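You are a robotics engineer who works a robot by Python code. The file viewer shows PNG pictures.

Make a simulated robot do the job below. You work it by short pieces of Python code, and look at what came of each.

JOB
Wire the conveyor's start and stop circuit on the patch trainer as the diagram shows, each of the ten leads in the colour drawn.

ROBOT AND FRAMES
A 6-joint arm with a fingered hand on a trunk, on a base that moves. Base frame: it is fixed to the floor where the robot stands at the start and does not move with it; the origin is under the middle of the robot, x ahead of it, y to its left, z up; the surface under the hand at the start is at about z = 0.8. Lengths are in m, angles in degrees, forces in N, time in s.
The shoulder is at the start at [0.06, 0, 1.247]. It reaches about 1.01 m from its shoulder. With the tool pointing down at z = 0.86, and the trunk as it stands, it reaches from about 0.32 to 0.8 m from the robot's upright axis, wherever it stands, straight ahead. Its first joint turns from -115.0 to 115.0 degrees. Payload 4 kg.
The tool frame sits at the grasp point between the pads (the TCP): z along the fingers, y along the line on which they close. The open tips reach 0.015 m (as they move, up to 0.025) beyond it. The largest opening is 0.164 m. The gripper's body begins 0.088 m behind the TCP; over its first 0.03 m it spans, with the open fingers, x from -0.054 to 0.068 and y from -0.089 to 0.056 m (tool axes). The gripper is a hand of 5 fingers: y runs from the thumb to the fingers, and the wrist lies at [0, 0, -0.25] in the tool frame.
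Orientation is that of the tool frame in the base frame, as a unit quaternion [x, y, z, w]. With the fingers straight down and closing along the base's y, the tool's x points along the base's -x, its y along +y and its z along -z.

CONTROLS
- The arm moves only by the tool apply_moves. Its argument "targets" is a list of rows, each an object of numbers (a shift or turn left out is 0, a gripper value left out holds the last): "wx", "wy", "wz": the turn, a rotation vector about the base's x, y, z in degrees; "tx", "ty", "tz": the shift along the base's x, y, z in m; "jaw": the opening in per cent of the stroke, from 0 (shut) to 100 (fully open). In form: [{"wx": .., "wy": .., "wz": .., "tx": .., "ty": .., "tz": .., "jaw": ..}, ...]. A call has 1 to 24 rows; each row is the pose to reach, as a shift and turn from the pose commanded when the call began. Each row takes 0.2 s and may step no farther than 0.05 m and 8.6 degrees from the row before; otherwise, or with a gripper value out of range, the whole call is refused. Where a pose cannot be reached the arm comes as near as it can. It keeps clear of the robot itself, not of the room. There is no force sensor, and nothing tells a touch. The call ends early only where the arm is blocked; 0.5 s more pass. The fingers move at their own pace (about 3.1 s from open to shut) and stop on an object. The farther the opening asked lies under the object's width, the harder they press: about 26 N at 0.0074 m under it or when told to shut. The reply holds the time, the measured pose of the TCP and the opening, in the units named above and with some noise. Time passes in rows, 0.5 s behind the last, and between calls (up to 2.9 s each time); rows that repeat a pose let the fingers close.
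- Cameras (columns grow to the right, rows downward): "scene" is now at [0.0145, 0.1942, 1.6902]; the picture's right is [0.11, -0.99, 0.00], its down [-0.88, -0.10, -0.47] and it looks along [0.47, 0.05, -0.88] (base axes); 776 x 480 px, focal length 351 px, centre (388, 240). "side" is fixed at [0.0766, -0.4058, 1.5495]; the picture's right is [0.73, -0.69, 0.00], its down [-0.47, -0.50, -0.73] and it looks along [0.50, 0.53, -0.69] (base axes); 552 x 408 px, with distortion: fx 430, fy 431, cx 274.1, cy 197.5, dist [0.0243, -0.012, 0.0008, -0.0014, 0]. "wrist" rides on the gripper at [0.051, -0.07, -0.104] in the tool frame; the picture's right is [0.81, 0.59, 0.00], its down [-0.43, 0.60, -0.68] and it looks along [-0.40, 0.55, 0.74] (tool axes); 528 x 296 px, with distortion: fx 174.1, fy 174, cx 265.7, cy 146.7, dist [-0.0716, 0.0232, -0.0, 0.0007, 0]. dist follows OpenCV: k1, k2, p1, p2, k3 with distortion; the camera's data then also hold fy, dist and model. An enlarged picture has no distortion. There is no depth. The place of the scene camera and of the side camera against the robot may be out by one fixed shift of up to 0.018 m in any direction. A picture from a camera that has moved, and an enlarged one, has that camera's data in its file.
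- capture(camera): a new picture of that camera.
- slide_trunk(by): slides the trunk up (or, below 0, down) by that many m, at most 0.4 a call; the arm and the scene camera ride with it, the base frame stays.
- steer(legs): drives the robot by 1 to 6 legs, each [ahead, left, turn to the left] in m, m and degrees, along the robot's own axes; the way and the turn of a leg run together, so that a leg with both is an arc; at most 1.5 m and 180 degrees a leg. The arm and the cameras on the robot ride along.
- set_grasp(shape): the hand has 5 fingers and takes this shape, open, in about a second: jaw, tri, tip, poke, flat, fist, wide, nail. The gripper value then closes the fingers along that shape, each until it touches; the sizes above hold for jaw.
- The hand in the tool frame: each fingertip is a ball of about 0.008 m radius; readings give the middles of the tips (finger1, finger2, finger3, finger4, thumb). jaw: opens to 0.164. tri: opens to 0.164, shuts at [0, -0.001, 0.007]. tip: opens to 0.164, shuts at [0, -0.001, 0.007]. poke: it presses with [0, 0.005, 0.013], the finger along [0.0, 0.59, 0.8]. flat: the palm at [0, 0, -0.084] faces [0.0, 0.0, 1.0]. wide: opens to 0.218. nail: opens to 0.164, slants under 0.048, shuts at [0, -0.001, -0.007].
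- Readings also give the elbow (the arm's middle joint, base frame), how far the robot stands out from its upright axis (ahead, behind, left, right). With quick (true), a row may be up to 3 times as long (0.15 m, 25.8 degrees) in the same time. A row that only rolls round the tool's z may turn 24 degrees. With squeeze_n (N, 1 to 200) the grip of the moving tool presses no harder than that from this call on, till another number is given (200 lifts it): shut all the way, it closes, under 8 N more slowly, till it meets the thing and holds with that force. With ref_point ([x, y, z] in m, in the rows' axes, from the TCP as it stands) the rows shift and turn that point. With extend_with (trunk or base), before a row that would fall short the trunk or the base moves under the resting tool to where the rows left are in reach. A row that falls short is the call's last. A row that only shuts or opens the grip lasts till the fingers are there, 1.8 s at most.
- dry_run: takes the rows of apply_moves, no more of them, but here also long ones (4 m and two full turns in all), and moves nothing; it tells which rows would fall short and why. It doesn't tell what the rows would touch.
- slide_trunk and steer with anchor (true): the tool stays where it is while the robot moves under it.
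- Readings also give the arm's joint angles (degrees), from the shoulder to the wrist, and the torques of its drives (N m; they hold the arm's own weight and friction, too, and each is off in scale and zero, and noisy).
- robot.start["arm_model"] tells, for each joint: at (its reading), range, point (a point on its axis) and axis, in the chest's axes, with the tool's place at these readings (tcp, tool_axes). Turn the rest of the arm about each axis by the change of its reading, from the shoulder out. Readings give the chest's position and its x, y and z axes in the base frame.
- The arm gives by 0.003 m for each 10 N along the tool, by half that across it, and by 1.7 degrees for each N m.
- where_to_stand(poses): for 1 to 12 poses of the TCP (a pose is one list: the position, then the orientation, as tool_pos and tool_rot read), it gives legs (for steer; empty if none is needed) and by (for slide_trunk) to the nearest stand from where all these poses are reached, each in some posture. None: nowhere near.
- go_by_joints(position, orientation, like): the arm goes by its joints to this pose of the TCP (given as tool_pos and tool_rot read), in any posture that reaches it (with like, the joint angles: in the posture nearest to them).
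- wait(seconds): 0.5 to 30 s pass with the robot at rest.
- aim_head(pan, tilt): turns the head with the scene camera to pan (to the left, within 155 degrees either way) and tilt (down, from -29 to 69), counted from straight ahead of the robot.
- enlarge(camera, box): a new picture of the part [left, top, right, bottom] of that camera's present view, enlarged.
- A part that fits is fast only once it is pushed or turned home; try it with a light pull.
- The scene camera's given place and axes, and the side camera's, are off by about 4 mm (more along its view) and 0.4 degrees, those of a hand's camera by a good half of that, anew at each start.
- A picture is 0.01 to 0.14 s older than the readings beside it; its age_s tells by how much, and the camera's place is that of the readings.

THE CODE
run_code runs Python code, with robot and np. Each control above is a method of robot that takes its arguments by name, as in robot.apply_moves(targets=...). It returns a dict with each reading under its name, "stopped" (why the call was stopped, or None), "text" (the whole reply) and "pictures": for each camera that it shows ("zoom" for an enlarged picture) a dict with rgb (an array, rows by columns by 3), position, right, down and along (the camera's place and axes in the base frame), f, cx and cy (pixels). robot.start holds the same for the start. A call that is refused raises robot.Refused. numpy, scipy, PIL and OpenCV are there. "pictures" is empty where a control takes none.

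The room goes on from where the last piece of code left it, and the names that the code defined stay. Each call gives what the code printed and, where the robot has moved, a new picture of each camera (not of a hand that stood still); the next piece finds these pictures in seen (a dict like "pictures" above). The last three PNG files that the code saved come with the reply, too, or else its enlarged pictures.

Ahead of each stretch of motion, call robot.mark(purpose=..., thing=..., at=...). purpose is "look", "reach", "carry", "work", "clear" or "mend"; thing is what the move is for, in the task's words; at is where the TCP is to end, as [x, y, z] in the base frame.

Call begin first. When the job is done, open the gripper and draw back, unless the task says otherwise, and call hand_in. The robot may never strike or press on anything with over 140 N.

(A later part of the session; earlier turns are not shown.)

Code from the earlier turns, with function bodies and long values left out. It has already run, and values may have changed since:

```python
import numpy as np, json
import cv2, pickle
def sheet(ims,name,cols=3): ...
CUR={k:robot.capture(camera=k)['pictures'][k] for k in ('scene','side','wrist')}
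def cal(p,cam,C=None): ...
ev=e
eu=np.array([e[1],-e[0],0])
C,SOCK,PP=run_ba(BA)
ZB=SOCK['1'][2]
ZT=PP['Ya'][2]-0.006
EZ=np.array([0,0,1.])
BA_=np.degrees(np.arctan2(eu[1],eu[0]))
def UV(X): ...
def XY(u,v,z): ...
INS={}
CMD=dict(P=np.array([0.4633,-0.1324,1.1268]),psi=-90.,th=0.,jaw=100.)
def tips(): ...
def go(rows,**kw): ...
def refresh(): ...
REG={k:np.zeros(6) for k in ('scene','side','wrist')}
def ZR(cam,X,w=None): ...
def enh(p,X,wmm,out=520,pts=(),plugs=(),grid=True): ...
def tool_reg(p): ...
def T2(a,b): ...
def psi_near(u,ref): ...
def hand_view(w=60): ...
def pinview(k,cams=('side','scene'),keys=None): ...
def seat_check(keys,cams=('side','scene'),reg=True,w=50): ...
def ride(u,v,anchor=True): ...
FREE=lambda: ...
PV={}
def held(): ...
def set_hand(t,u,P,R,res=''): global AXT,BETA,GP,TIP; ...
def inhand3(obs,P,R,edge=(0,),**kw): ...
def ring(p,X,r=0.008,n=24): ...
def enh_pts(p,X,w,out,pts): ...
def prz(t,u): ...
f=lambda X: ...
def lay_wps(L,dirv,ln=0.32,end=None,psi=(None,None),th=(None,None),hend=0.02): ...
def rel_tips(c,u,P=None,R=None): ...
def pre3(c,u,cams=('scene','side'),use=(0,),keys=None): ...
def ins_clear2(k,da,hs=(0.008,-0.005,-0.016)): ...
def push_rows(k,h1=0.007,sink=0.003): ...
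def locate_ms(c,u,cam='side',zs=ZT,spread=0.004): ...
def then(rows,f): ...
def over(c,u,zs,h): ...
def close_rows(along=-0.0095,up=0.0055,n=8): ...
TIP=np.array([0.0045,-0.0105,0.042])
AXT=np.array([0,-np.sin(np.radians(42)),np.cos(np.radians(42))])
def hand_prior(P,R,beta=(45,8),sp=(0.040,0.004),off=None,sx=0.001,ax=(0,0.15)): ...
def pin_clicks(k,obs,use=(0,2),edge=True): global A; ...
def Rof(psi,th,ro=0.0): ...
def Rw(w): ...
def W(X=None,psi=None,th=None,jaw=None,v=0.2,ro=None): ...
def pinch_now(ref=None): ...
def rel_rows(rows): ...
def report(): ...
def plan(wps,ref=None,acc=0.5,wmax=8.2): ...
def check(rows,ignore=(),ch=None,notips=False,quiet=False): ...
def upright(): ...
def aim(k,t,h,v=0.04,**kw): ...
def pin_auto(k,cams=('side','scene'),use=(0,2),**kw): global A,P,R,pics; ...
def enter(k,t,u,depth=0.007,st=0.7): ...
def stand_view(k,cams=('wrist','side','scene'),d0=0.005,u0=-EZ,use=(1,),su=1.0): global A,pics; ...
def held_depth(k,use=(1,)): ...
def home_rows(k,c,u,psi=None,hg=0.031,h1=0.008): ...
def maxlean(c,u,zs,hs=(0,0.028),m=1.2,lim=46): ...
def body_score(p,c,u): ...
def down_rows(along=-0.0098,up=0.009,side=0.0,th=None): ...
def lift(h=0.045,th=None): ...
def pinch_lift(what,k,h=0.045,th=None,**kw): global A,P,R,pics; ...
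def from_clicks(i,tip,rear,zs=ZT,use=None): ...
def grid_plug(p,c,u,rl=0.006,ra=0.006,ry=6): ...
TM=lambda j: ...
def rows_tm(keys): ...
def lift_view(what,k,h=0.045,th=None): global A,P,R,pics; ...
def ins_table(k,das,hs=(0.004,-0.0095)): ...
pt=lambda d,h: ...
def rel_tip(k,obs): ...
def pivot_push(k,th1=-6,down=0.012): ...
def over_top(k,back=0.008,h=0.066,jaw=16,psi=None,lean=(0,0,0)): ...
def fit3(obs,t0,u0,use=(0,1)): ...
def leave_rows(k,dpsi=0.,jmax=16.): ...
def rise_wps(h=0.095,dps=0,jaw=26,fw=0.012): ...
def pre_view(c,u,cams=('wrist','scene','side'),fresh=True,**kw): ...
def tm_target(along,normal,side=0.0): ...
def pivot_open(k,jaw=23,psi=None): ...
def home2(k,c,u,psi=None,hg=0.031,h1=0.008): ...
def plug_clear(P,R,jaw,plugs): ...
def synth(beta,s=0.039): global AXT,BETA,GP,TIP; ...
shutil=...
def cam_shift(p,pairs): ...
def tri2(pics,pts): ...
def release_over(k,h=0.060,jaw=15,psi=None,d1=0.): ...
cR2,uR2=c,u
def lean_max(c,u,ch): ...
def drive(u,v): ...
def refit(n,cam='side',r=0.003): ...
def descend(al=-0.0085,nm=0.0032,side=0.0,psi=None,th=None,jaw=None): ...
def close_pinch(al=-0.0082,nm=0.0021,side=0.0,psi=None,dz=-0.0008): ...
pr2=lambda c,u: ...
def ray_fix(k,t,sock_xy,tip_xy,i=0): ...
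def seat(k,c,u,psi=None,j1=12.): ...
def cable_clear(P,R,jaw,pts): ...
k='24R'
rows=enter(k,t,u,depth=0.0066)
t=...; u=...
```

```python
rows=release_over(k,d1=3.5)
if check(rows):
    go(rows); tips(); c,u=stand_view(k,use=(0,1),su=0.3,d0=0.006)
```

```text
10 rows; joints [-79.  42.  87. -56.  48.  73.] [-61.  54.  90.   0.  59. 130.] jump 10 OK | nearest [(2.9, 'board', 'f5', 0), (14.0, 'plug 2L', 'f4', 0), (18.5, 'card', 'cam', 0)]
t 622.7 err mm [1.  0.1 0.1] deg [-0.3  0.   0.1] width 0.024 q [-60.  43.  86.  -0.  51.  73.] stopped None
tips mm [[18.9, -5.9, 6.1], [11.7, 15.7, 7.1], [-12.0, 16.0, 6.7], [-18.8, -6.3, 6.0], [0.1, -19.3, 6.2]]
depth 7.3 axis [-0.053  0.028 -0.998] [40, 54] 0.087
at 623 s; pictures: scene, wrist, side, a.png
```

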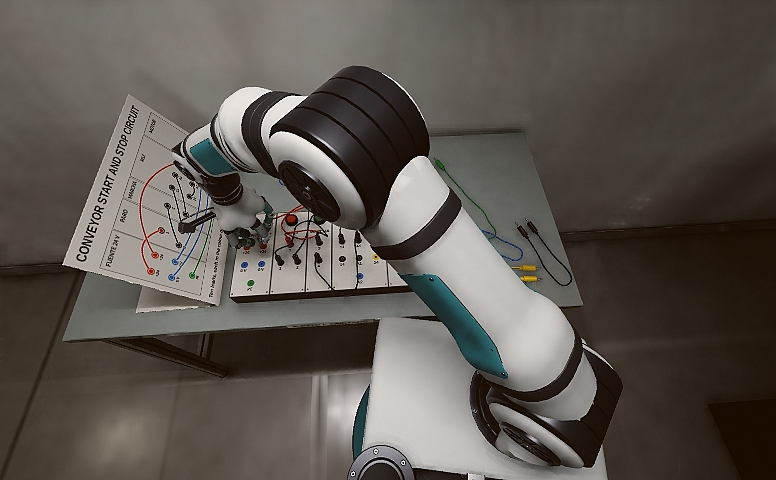

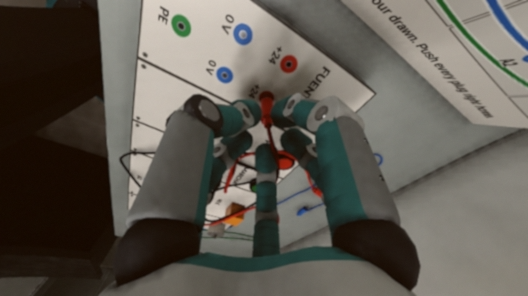

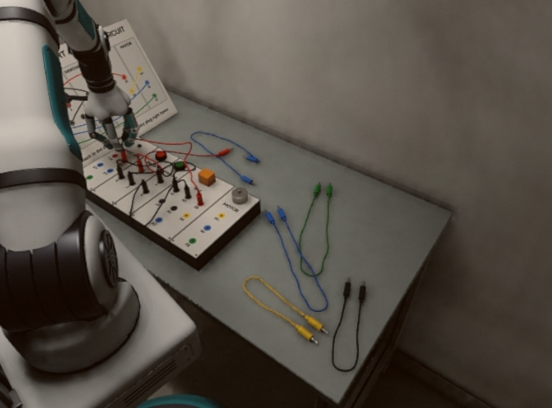

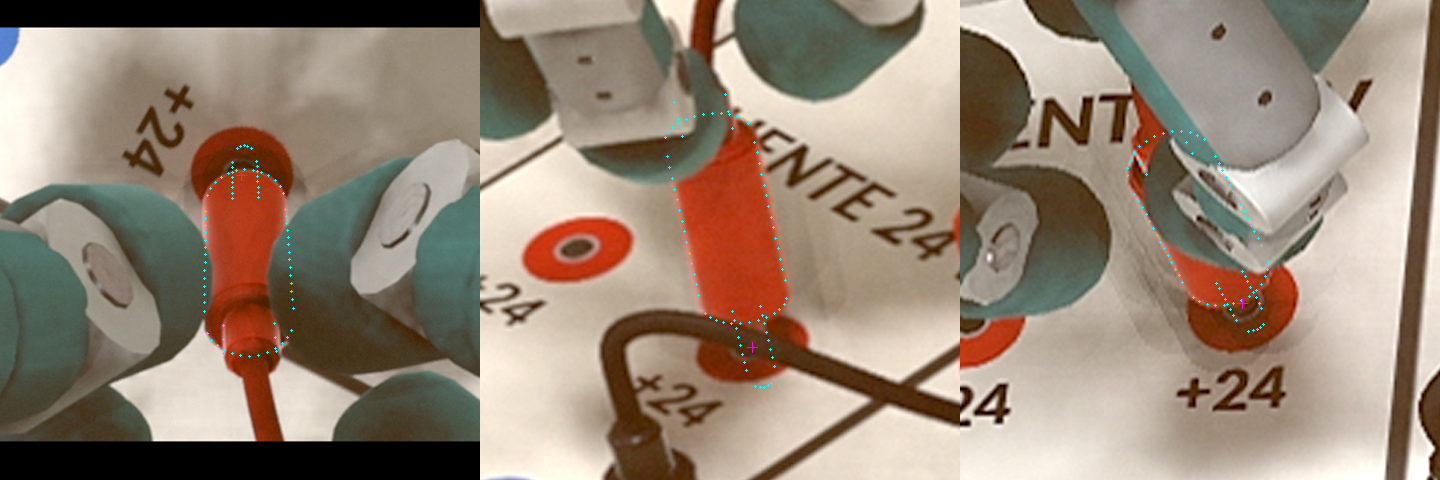

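```python
r=seat(k,c,u)
```

```text
14 rows; joints [-61.  44.  86.   0.  45.  73.] [-60.  49.  86.   0.  49.  73.] jump 2 OK | nearest [(-1.3, 'board', 'f1tip', 13), (10.1, 'plug 2L', 'f4', 13), (22.0, 'plug 1', 'f3', 13)]
t 626.9 err mm [ 2.2 -0.3 12.5] deg [-0.1 -0.2 -0. ] width 0.0066 q [-61.  47.  86.  -0.  47.  73.] stopped None
tips mm [[11.3, -3.9, 6.0], [5.7, 9.1, 7.8], [-6.8, 7.9, 5.9], [-10.1, -2.8, 6.0], [-0.3, -11.1, 5.4]]
tips over socket [[1.3, 11.9, 21.3], [11.0, 1.6, 19.6], [5.1, -9.4, 21.5], [-6.1, -8.3, 21.4], [-9.9, 4.0, 21.9]]
at 627 s; pictures: scene, wrist, side, a.png
```

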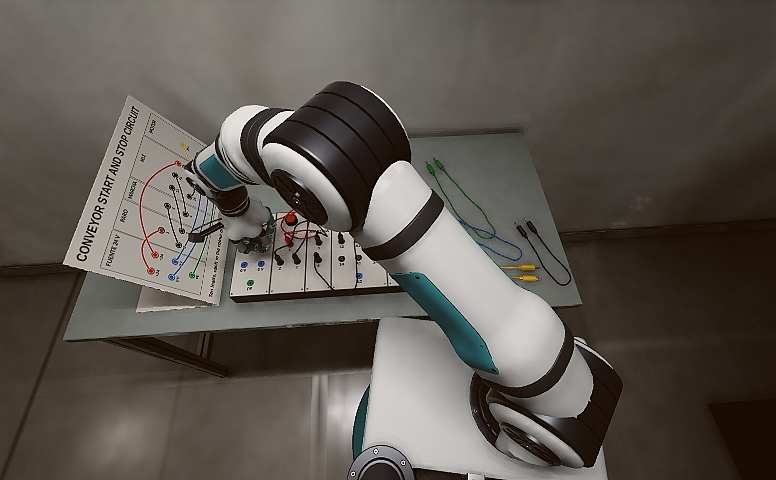

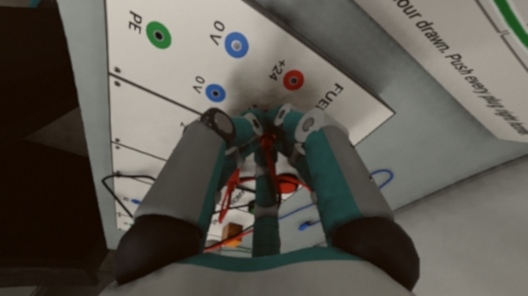

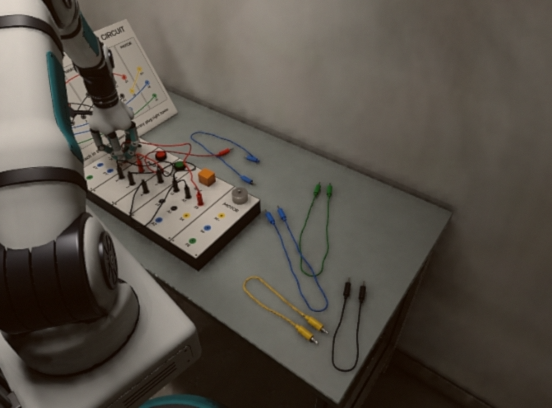

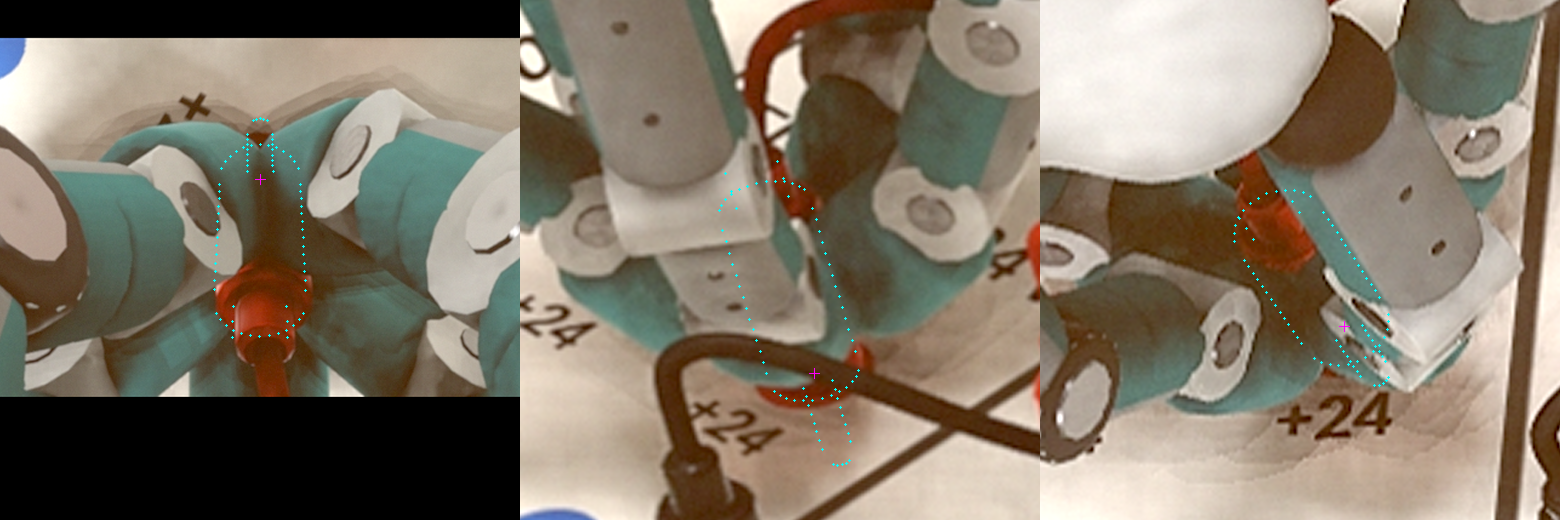

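```python
INS['24R']=1
c,u=refit((cR2,uR2),r=0.005); ps=psi_near(u,CMD['psi']+185); print(ps)
r1=leave_rows(k,0,16); Xh=over(c,u,ZT,0.028)
rows=then(r1,lambda:plan(rise_wps(h=0.11,jaw=22,fw=0.0)+[W(XY(0.56,0.37,ZB+0.16),psi=CMD['psi']+70,th=3,jaw=23,v=0.2),W(Xh+EZ*0.10+eu*0.0,psi=ps-25,th=28,v=0.16),W(Xh,psi=ps,th=45,v=0.1)]))
if check(rows):
    robot.mark(purpose='clear',thing='red plug in socket 24R',at=[float(x) for x in rows[8]['P']]); go(rows[:9])
    robot.mark(purpose='reach',thing='second plug of the first red lead',at=[float(x) for x in rows[-1]['P']]); go(rows[9:])
    seat_check(['24R','1']); shutil.copy('a.png','b.png'); c2,u2=pre_view(c,u,fresh=False)
```

```text
[0.6962 0.2789 0.8035] -16.1 4.71
-5.778787987093404
35 rows; joints [-60.  36.  63. -81.  36. -83.] [-45.  55.  89.   1.  73.  73.] jump 11 OK | nearest [(-8.2, 'plug 24R', 'f2tip', 0), (4.2, 'board', 'f1tip', 0), (11.4, 'plug 2L', 'f4', 3)]
t 629.6 err mm [ 0.2 -1.4 -0.3] deg [-0.3 -0.1 -0.3] width 0.0364 q [-60.  38.  86.  -0.  56.  72.] stopped None
t 635.7 err mm [ 0.7 -1.8 -1. ] deg [0.1 0.2 0. ] width 0.0369 q [-50.  54.  90. -81.  36. -55.] stopped None
true-cmd [1.8 2.8 0.3] plug moved [-1.8  2.4 -0. ] -1.0 score 4.27 | tips along/left/normal [[-3.5, -14.5, 28.1], [-3.7, 15.4, 28.3]] heights [34.1 34.3]
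at 636 s; pictures: scene, wrist, side, b.png, a.png
```

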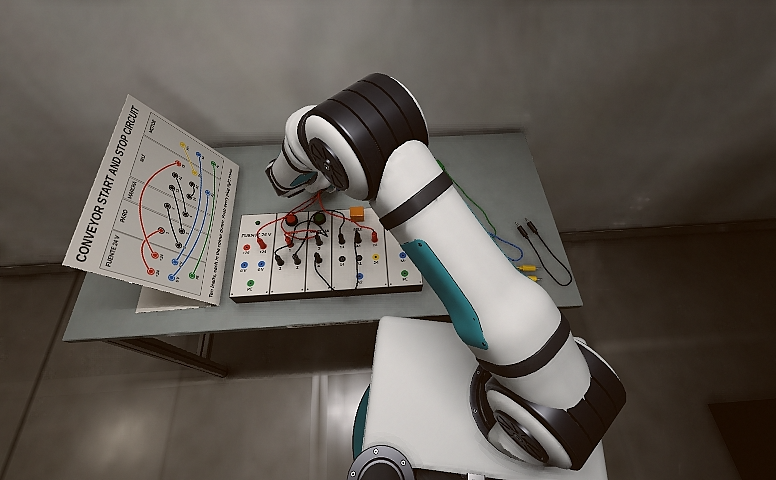

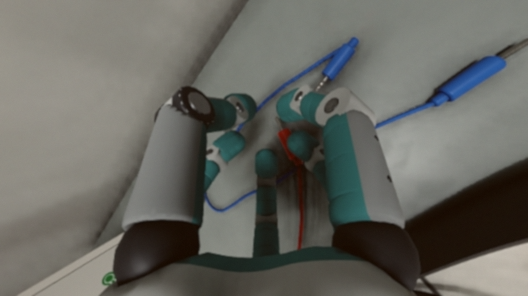

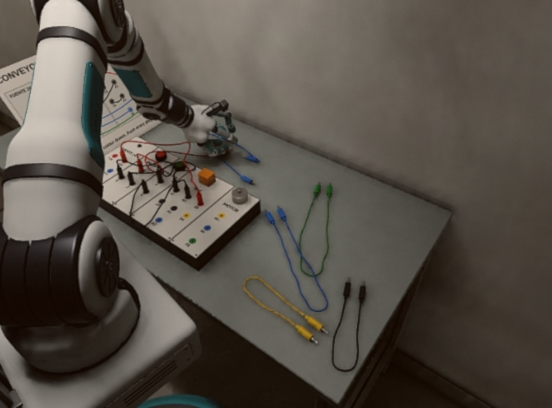

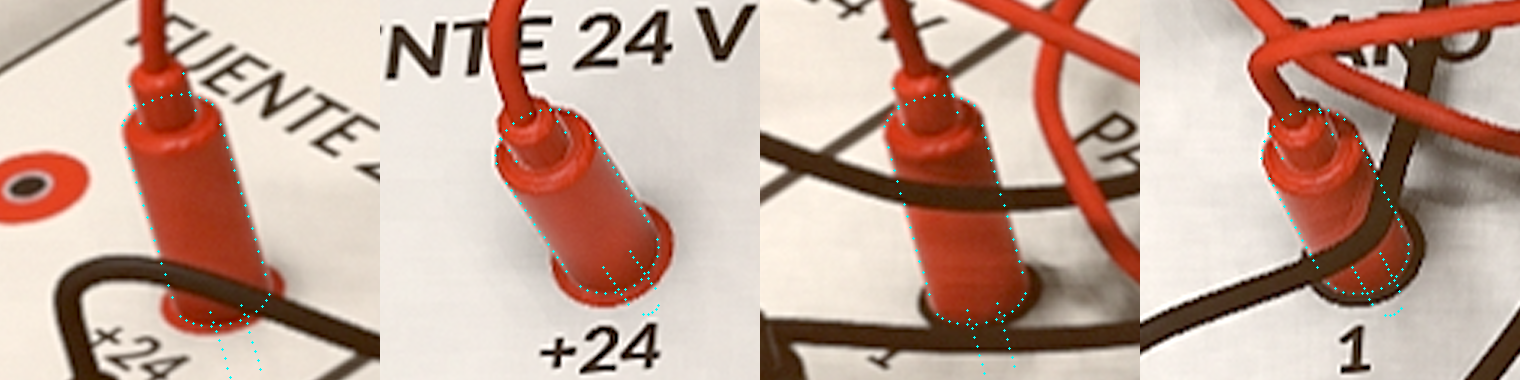

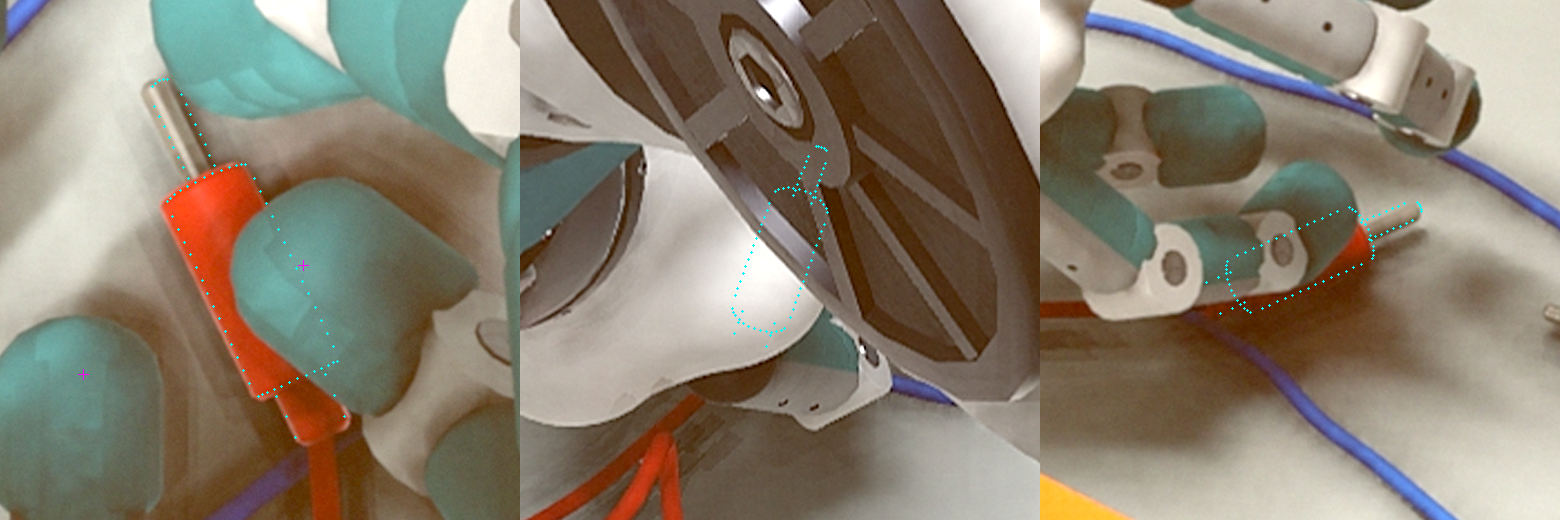

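```python
rows=descend(al=-0.0087,nm=0.003,th=48)
if check(rows):
    go(rows); tips(); c2,u2=pre_view(c2,u2,ry=10)
```

```text
4 rows; joints [-51.  55.  90. -89.  37. -51.] [-51.  58.  90. -85.  38. -46.] jump 4 OK | nearest [(-0.8, 'table', 'f2tip', 3), (16.9, 'MARCHA', 'palm', 3), (18.9, 'board', 'palm', 3)]
t 637.0 err mm [ 1.1 -1.5 -0.1] deg [ 0.2  0.4 -0.1] width 0.0369 q [-51.  57.  91. -88.  38. -46.] stopped None
tips mm [[24.9, -7.7, 5.6], [15.2, 21.2, 6.2], [-14.5, 19.9, 5.6], [-25.2, -8.5, 6.7], [-0.2, -25.7, 7.1]]
true-cmd [-0.1  1.9  2.1] plug moved [ 0.   0.2 -0. ] 1.5 score 4.97 | tips along/left/normal [[-10.9, -16.0, 4.8], [-10.2, 13.7, 6.3]] heights [10.8 12.3]
at 637 s; pictures: scene, wrist, side, a.png
```

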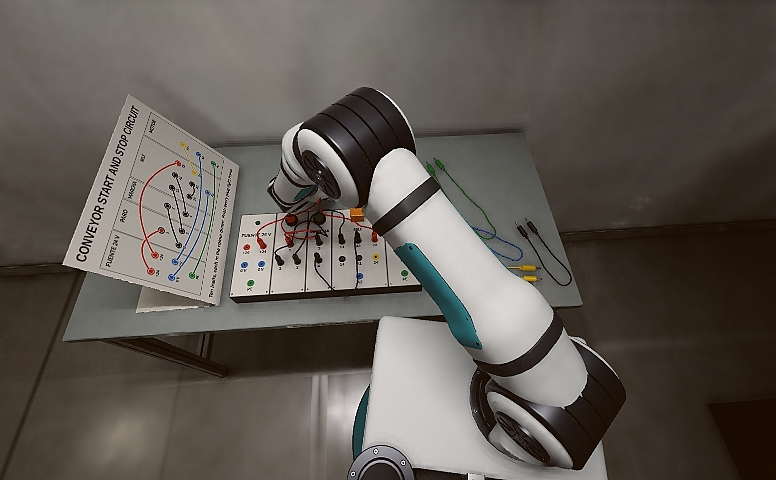

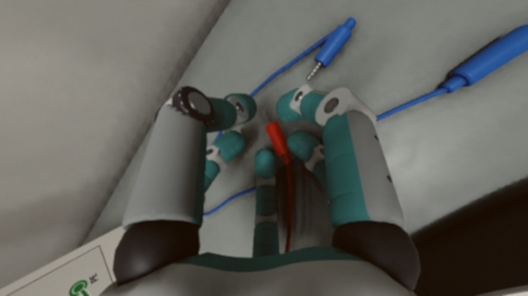

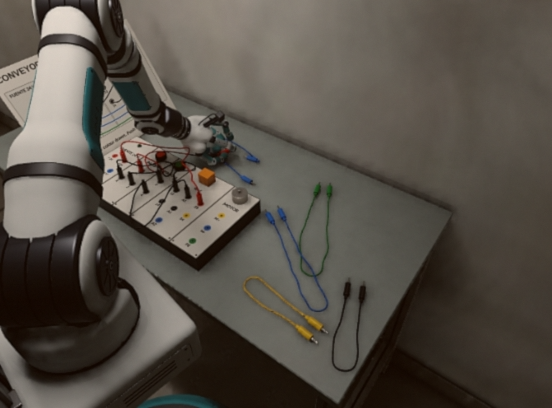

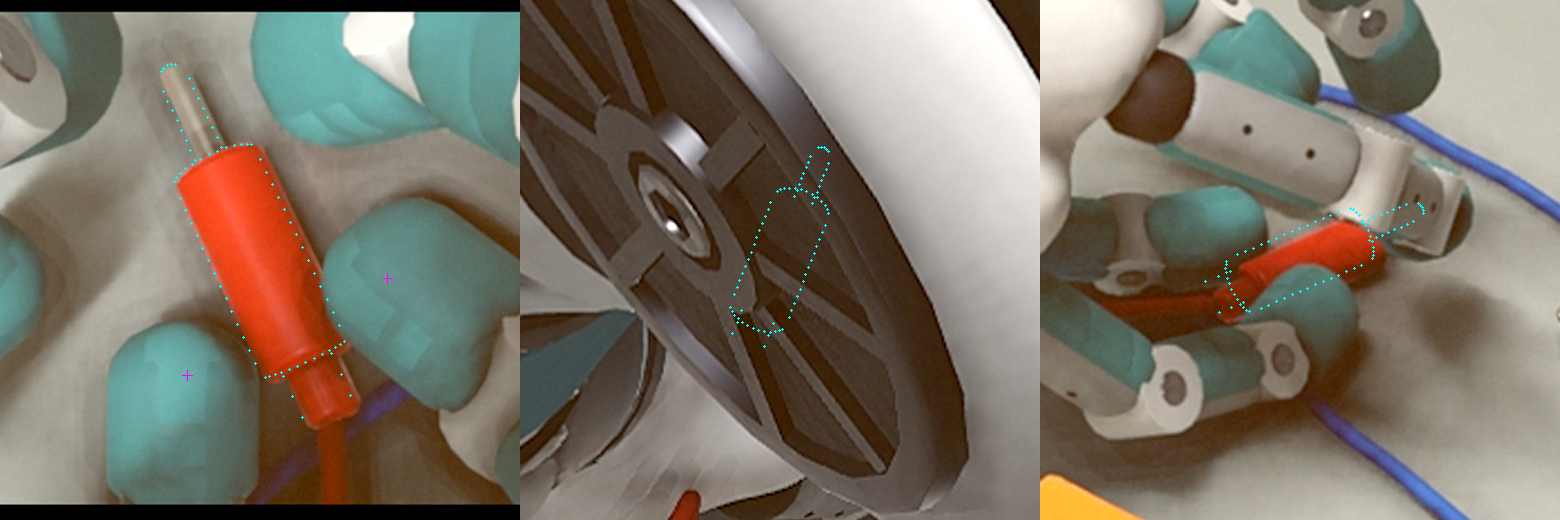

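```python
PV['tl'][:,2]=0.0039; PV['tl'][:,1]=[-0.0167,0.0150]; PV['tl'][:,0]=-0.0103
X0=tm_target(-0.008,0.0022,0.0)
rows=rows_tm([(X0+EZ*0.0008,None,44,22,1),(X0,None,43.5,18,1),(X0,None,None,12,2),(X0-EZ*0.0004,None,None,12,1),(X0-EZ*0.0008,None,None,5,1),(X0-EZ*0.0008,None,None,5,1)])
if check(rows):
    go(rows,squeeze_n=10); T=tips()
    if T[1][0]-T[2][0]>0.022: lift_view('red plug','24L',h=0.06,th=38)
    else: A,pics,P,R=hand_view()
```

```text
7 rows; joints [-50.  57.  88. -82.  35. -54.] [-50.  58.  89. -82.  35. -52.] jump 7 OK | nearest [(-3.3, 'table', 'f2tip', 5), (14.7, 'MARCHA', 'palm', 5), (15.6, 'board', 'palm', 5)]
t 638.9 err mm [ 2.5 -1.1  2.3] deg [ 0.5  0.2 -0. ] width 0.0206 q [-50.  57.  90. -83.  35. -52.] stopped None
tips mm [[9.8, -3.4, 1.5], [10.3, 8.0, 4.2], [-12.6, 7.7, 4.1], [-8.8, -2.7, 1.4], [0.4, -11.4, 2.5]]
tips mm [[9.8, -3.4, 1.5], [10.3, 8.0, 4.2], [-12.6, 7.7, 4.1], [-8.8, -2.7, 1.4], [0.4, -11.4, 2.5]]
t 640.3 err mm [ 1.9 -1.4 -1.8] deg [-0.2  0.1  0.1] width 0.0201 q [-49.  50.  90. -65.  33. -71.] stopped None
tips mm [[9.8, -3.4, 1.5], [10.3, 8.0, 4.2], [-12.6, 7.7, 4.1], [-8.8, -2.7, 1.4], [0.4, -11.4, 2.5]]
at 641 s; pictures: scene, wrist, side, a.png
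```

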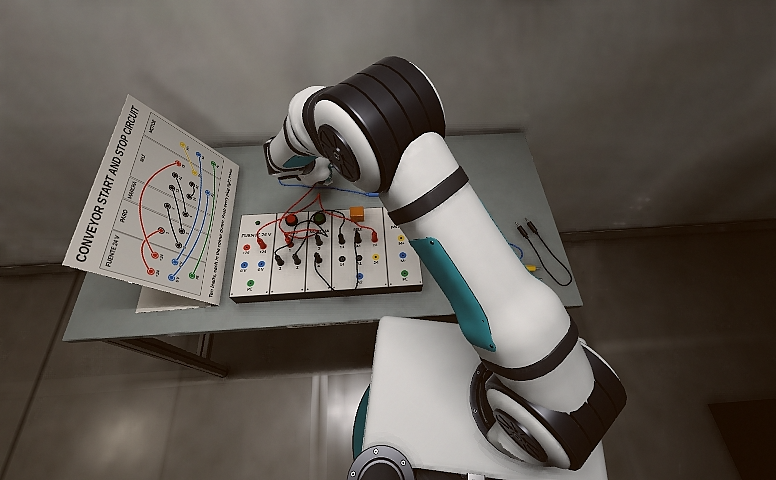

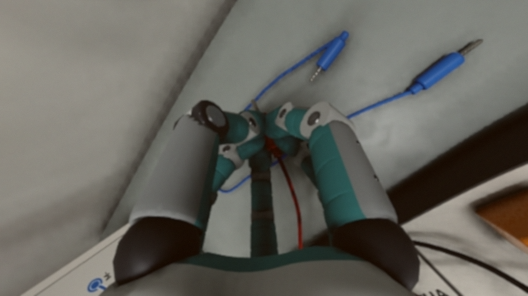

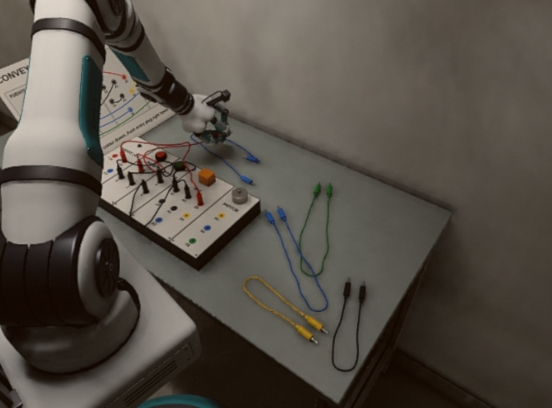

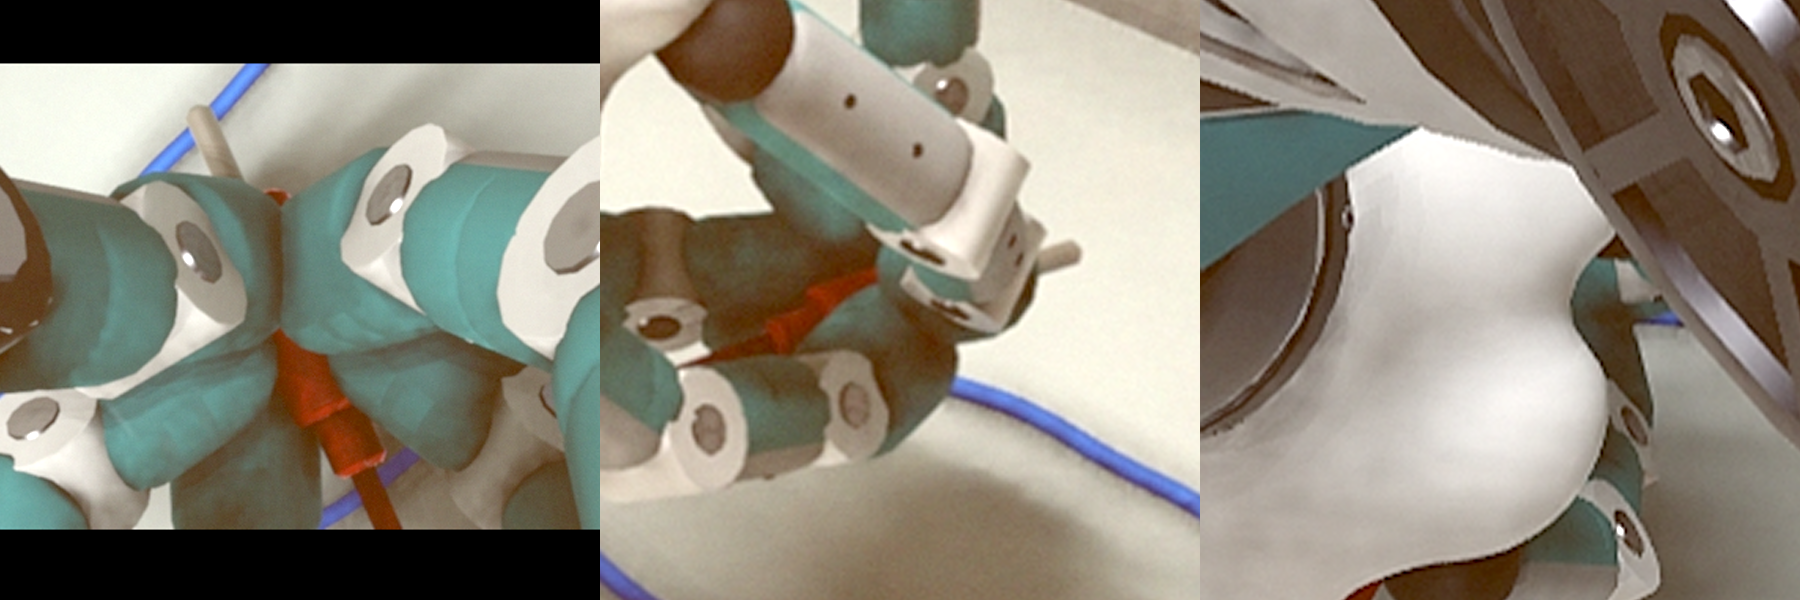

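```python
t,u=inhand3([(0,(198,113),0.0),(0,(360,463),0.053)],P,R,edge=(),beta=(51,3),sp=(0.040,0.002),ax=(0.0,0.1))
k='24L'; S_=SOCK[k]; us,vs,_=UV(S_); o=upright(); print(o); ins_table(k,range(-16,3,3),hs=(0.004,-0.007))
```

```text
tip [ -1.7 -18.4  36. ] axis [ 0.02  -0.735  0.678] beta 47.3 pinch from tip 40.9 off axis 5.6 thumb behind tip 27.8 [-0.02 -0.05  0.06  0.04  0.24  0.07  0.04  0.09 -0.25]
{'th': np.float64(-47.30972729793617), 'ro': 1.1649554026368703}
-16 [(-2.8, 'card', 'cam'), (6.4, 'board', 'f5'), (18.4, 'plug 24R', 'f3tip')] 8.8 [[85, -61, 57, 128], [85, -43, 49, 110], [82, -21, 48, 87], [75, 0, 54, 67]]
-13 [(3.0, 'card', 'cam'), (6.4, 'board', 'f5'), (17.9, 'plug 24R', 'f3tip')] 7.5 [[88, -63, 55, 129], [87, -44, 47, 108], [83, -21, 46, 84], [75, 0, 54, 64]]
-10 [(6.4, 'board', 'f5'), (9.0, 'card', 'cam'), (17.4, 'plug 24R', 'f3tip')] 6.4 [[90, -66, 53, 129], [89, -45, 45, 107], [84, -21, 45, 81], [75, 0, 54, 61]]
-7 [(6.4, 'board', 'f5'), (15.1, 'card', 'cam'), (17.0, 'plug 24R', 'f3tip')] 5.1 [[93, -69, 51, 130], [90, -47, 43, 106], [84, -21, 44, 78], [75, 0, 54, 58]]
-4 [(6.4, 'board', 'f5'), (16.5, 'plug 24R', 'f3tip'), (21.5, 'card', 'cam')] 3.6 [[95, -72, 48, 130], [92, -48, 41, 104], [85, -20, 43, 75], [74, 0, 55, 55]]
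-1 [(6.4, 'board', 'f5'), (16.1, 'plug 24R', 'f3tip'), (26.8, 'plug 2L', 'f4')] 2.2 [[97, -75, 46, 131], [93, -49, 38, 103], [86, -20, 42, 72], [74, 0, 55, 52]]
2 [(6.4, 'board', 'f5'), (15.7, 'plug 24R', 'f3'), (24.0, 'plug 2L', 'f4')] 0.9 [[99, -78, 44, 132], [95, -51, 36, 102], [86, -20, 41, 69], [74, 0, 55, 49]]
at 641 s; pictures: none, as the robot has not moved
```

```python
ps=BA_+180-8-360
rows=plan([W(XY(0.675,0.30,ZB+0.085),th=2,psi=-45,v=0.12),W(XY(0.625,0.335,ZB+0.14),th=-22,psi=-125,v=0.12),W(XY(0.555,0.42,ZB+0.115),th=-40,psi=-170,v=0.13),W(XY(0.49,0.461,ZB+0.06),psi=ps,th=-46,ro=o['ro'],v=0.1),W(S_+EZ*0.013,v=0.06,th=-47)],ref=TIP)
if check(rows):
    go(rows); tips(); A,pics,P,R,t,u=pinview(k,keys=FREE(),cams=('side',))
    X=S_+EZ*0.03-ev*0.08+eu*0.04; sheet([enh(ZR('side',X,150),X,330,out=900,pts=[S_])[0]],'b.png')
```

```text
33 rows; joints [-80.  27.  65. -67.  25. -96.] [-40.  51. 102.  12.  65. 128.] jump 25 OK | nearest [(23.4, 'card', 'cam', 32), (23.9, 'plug 24R', 'f3tip', 32), (26.8, 'board', 'f5', 32)]
t 651.2 err mm [ 1.5 -1.1 -0.5] deg [ 0.2  0.1 -0.2] width 0.0201 q [-80.  49.  93. -67.  51. 128.] stopped None
tips mm [[9.8, -3.4, 1.5], [10.3, 8.0, 4.2], [-12.6, 7.7, 4.1], [-8.8, -2.7, 1.4], [0.4, -11.4, 2.5]]
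wrist 24L(5.7,-2.2|8.3,46) 0R(4.3,-4.2|8.3,48)
 -> [-0.8  -2.19 -0.01 -0.14  0.12 -0.11] rms 0.11
true-cmd [ 1.2 -0.5  0.2] tip-socket [ 1.1  -0.38 13.16] axis [-0.0088  0.0034 -1.    ]
at 655 s; pictures: scene, wrist, side, a.png, b.png
```

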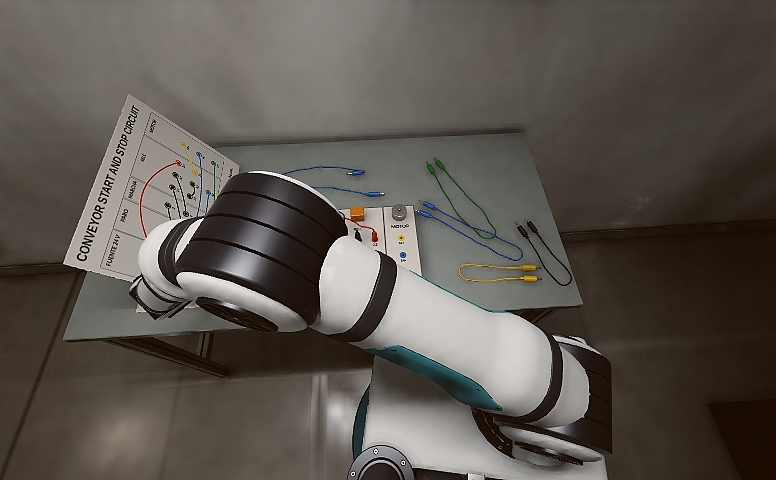

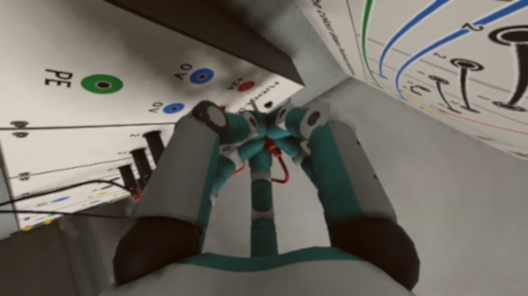

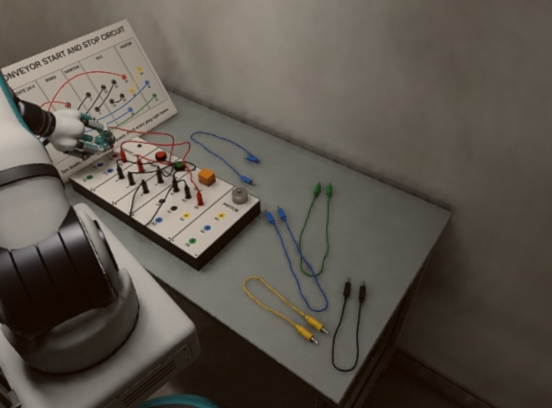

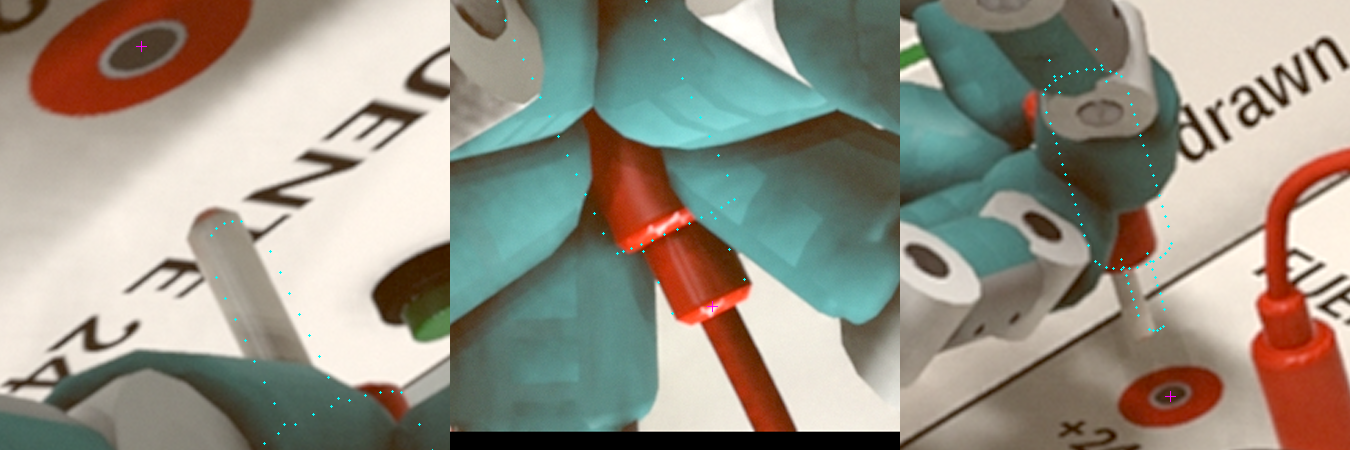

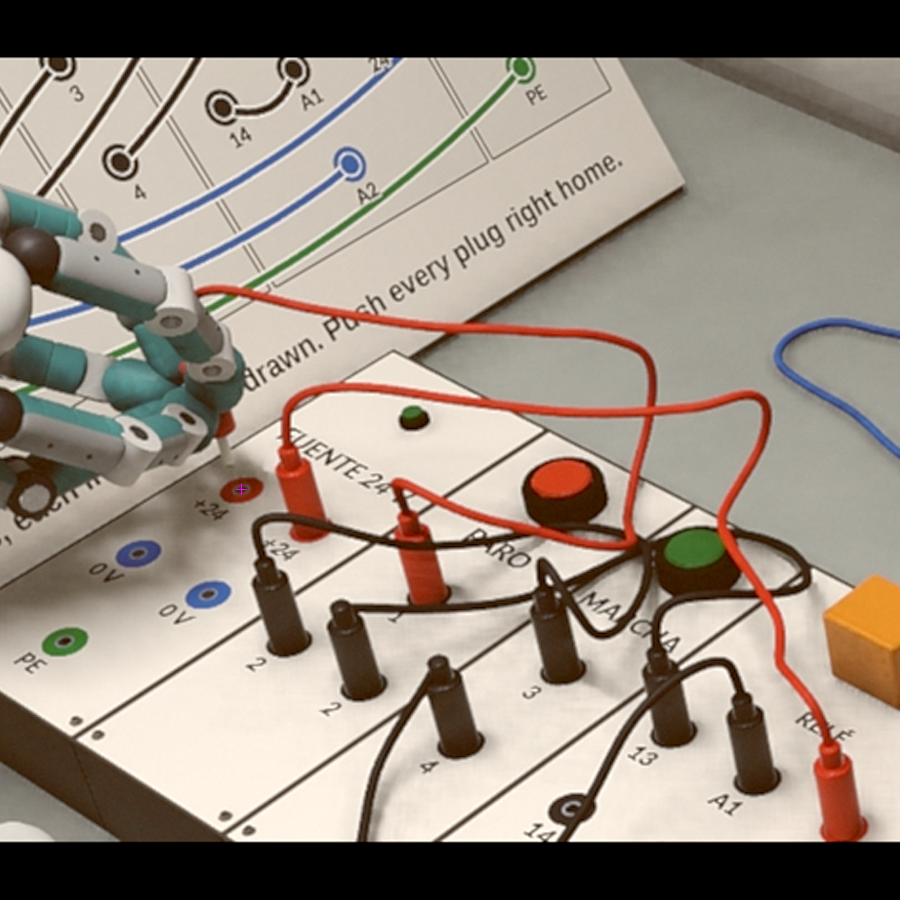

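```python
t,u=pin_clicks(k,[(0,(211,217),0.0),(1,(267,309),0.053),(2,(244,336),0.0)],use=(0,1,2))
o=upright(); rows=aim(k,t,0.004,th=max(o['th'],-48.5),ro=o['ro'],v=0.03)
if check(rows):
    go(rows); t,u=pin_auto(k,cams=('side',),use=(0,1,2))
```

```text
tip [ -1.7 -20.   34.3] axis [ 0.004 -0.744  0.669] beta 48.0 pinch from tip 40.8 off axis 3.8 thumb behind tip 27.6 [-0.11  0.15 -0.13 -0.32 -0.1  -0.29  0.12 -0.07  0.01  0.04  0.01]
tip-socket [-1.19 -0.41 13.19] [-0.021 -0.013 -1.   ]
tip [ -1.6 -20.3  34.1] axis [ 0.    -0.744  0.669] beta 48.0 pinch from tip 41.0 off axis 3.5 thumb behind tip 27.7 ([25, 16, 50], 0.128)
tip-socket [-1.53 -0.36 13.09] axis [-0.021 -0.017 -1.   ]
2 rows; joints [-80.  50.  93. -70.  51. 130.] [-80.  50.  93. -68.  51. 132.] jump 2 OK | nearest [(16.4, 'board', 'f5', 1), (19.0, 'card', 'cam', 1), (19.4, 'plug 24R', 'f3tip', 1)]
t 657.9 err mm [ 1.1 -1.7 -1.3] deg [-0.1 -0.2 -0.2] width 0.0201 q [-81.  50.  94. -70.  51. 132.] stopped None
wrist 24L(3.2,-2.5|8.2,47) 0L(2.2,-3.1|8.3,48) 0R(2.2,-4.2|8.1,28) PEL(1.0,-4.1|8.2,48)
 -> [ 0.67 -2.39  0.05  0.14  0.08 -0.08] rms 0.62
true-cmd [ 1.2 -0.4  0.3] tip-socket [ 0.37 -0.11  4.25] axis [ 0.0069 -0.0005 -1.    ]
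tip [ -1.6 -20.2  34.1] axis [ 0.003 -0.744  0.668] beta 48.1 pinch from tip 40.9 off axis 3.6 thumb behind tip 27.7 ([27, 16, 51], 0.125)
tip-socket [ 0.44 -0.14  4.29] axis [ 0.006  0.002 -1.   ]
at 660 s; pictures: scene, wrist, side, a.png
```

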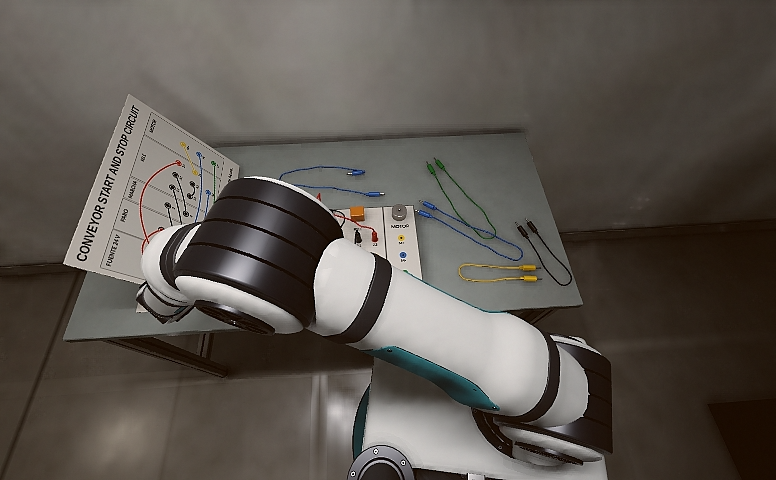

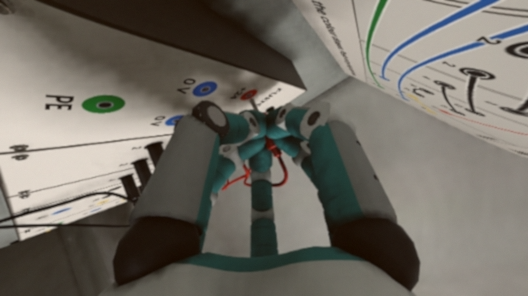

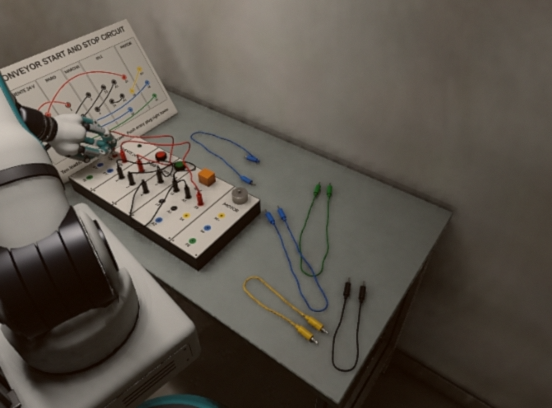

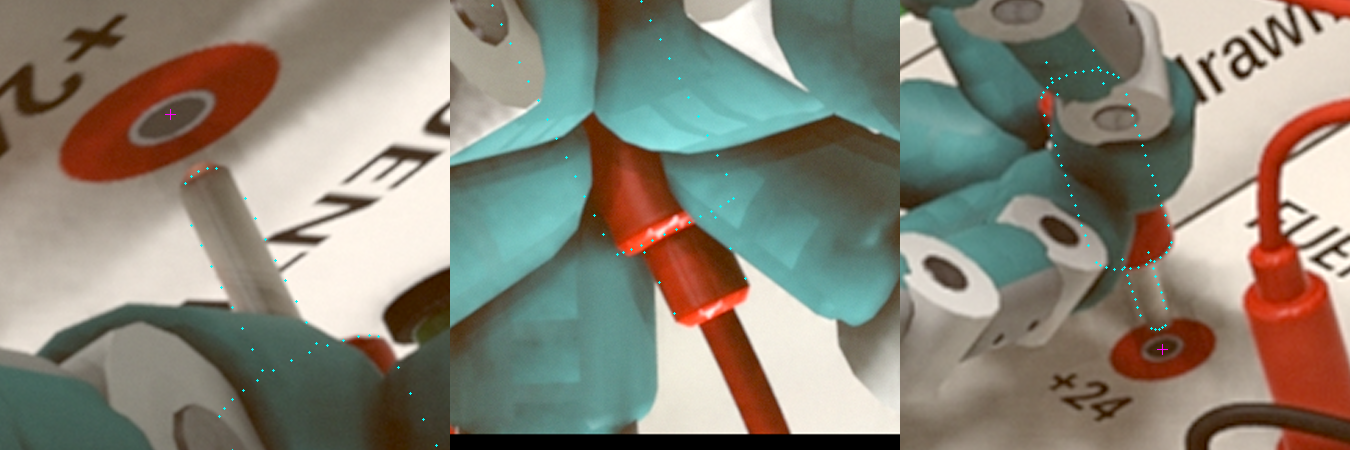

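```python
def rear_patch():
    p=cal(CUR['wrist'],'wrist'); P,R=tool_reg(p); X=P+R@(TIP-AXT*0.049); sv=REG['wrist'].copy(); REG['wrist']=np.zeros(6)
    z=ZR('wrist',X); REG['wrist']=sv; im=np.asarray(enh(z,X,24,out=240)[0]).astype(np.float32); return im
def shift_of(a,b):
    m=np.zeros((240,240),np.uint8); tpl=a[80:160,80:160]; r=cv2.matchTemplate(b,tpl,cv2.TM_CCOEFF_NORMED); _,v,_,l=cv2.minMaxLoc(r); return (np.array(l)-80)*0.1,v
def enter_release(k,t,u,what,depth=0.0068,d1=3.0,psi=None,lim=1.5):
    global A,pics,P,R
    a=rear_patch(); rows=enter(k,t,u,depth=depth)
    if not check(rows): return None,None
    robot.mark(purpose='work',thing=what+' into socket '+k,at=[float(x) for x in rows[-1]['P']]); go(rows); refresh()
    b=rear_patch(); s,v=shift_of(a,b); print('plug shift in the fingers (mm)',s,round(v,2))
    A,pics,P,R,t,u=pinview(k,keys=FREE(),cams=('side',)); shutil.copy('a.png','b.png')
    if np.linalg.norm(s)>lim or v<0.7: print('NOT RELEASED'); return None,None
    rows=release_over(k,d1=d1,psi=psi)
    if not check(rows): return None,None
    go(rows); tips(); return stand_view(k,use=(0,1),su=0.3,d0=0.006)
t=ray_fix(k,t,(172,118),(203,174))
print(check(then(enter(k,t,u),lambda:release_over(k,d1=3,psi=CMD['psi']-7))))
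c,u=enter_release(k,t,u,'red plug',psi=CMD['psi']-7)
```

```text
tip-socket uv [ 0.48 -0.04  4.23]
15 rows; joints [-81.  44.  78. -70.  42.  67.] [-63.  52.  93.   0.  54. 133.] jump 11 OK | nearest [(4.6, 'board', 'f5', 4), (13.4, 'card', 'cam', 3), (16.3, 'plug 24R', 'f3tip', 3)]
True
4 rows; joints [-81.  51.  93. -70.  51. 132.] [-80.  52.  93. -70.  51. 133.] jump 1 OK | nearest [(5.4, 'board', 'f5', 3), (13.5, 'card', 'cam', 3), (16.4, 'plug 24R', 'f3tip', 3)]
t 663.8 err mm [ 1.5 -1.4  1.1] deg [ 0.  -0.3 -0.2] width 0.0201 q [-81.  51.  93. -70.  51. 133.] stopped None
plug shift in the fingers (mm) [0.5 0.3] 0.97
wrist 24L(4.5,-2.9|8.3,38) PEL(1.7,-4.3|8.2,48)
 -> [ 0.24 -1.91 -0.26 -0.04 -0.01 -0.14] rms 0.09
true-cmd [ 1.5 -0.2  1.7] tip-socket [ 0.48  0.22 -5.39] axis [ 0.0069  0.0044 -1.    ]
11 rows; joints [-80.  44.  78. -69.  42.  67.] [-63.  52.  93.   0.  54. 132.] jump 11 OK | nearest [(4.8, 'board', 'f5', 0), (13.7, 'card', 'cam', 0), (16.6, 'plug 24R', 'f3', 0)]
t 670.4 err mm [ 1.6 -1.4 -1. ] deg [-0.3  0.  -0.2] width 0.025 q [-63.  48.  78.  -0.  54.  68.] stopped None
tips mm [[19.2, -6.5, 7.0], [11.4, 15.9, 6.3], [-12.8, 17.9, 5.4], [-19.8, -5.5, 7.1], [-0.6, -20.4, 7.5]]
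depth 7.3 axis [-0.023 -0.019 -1.   ] [38, 52] 0.168
at 671 s; pictures: scene, wrist, side, b.png, a.png
```

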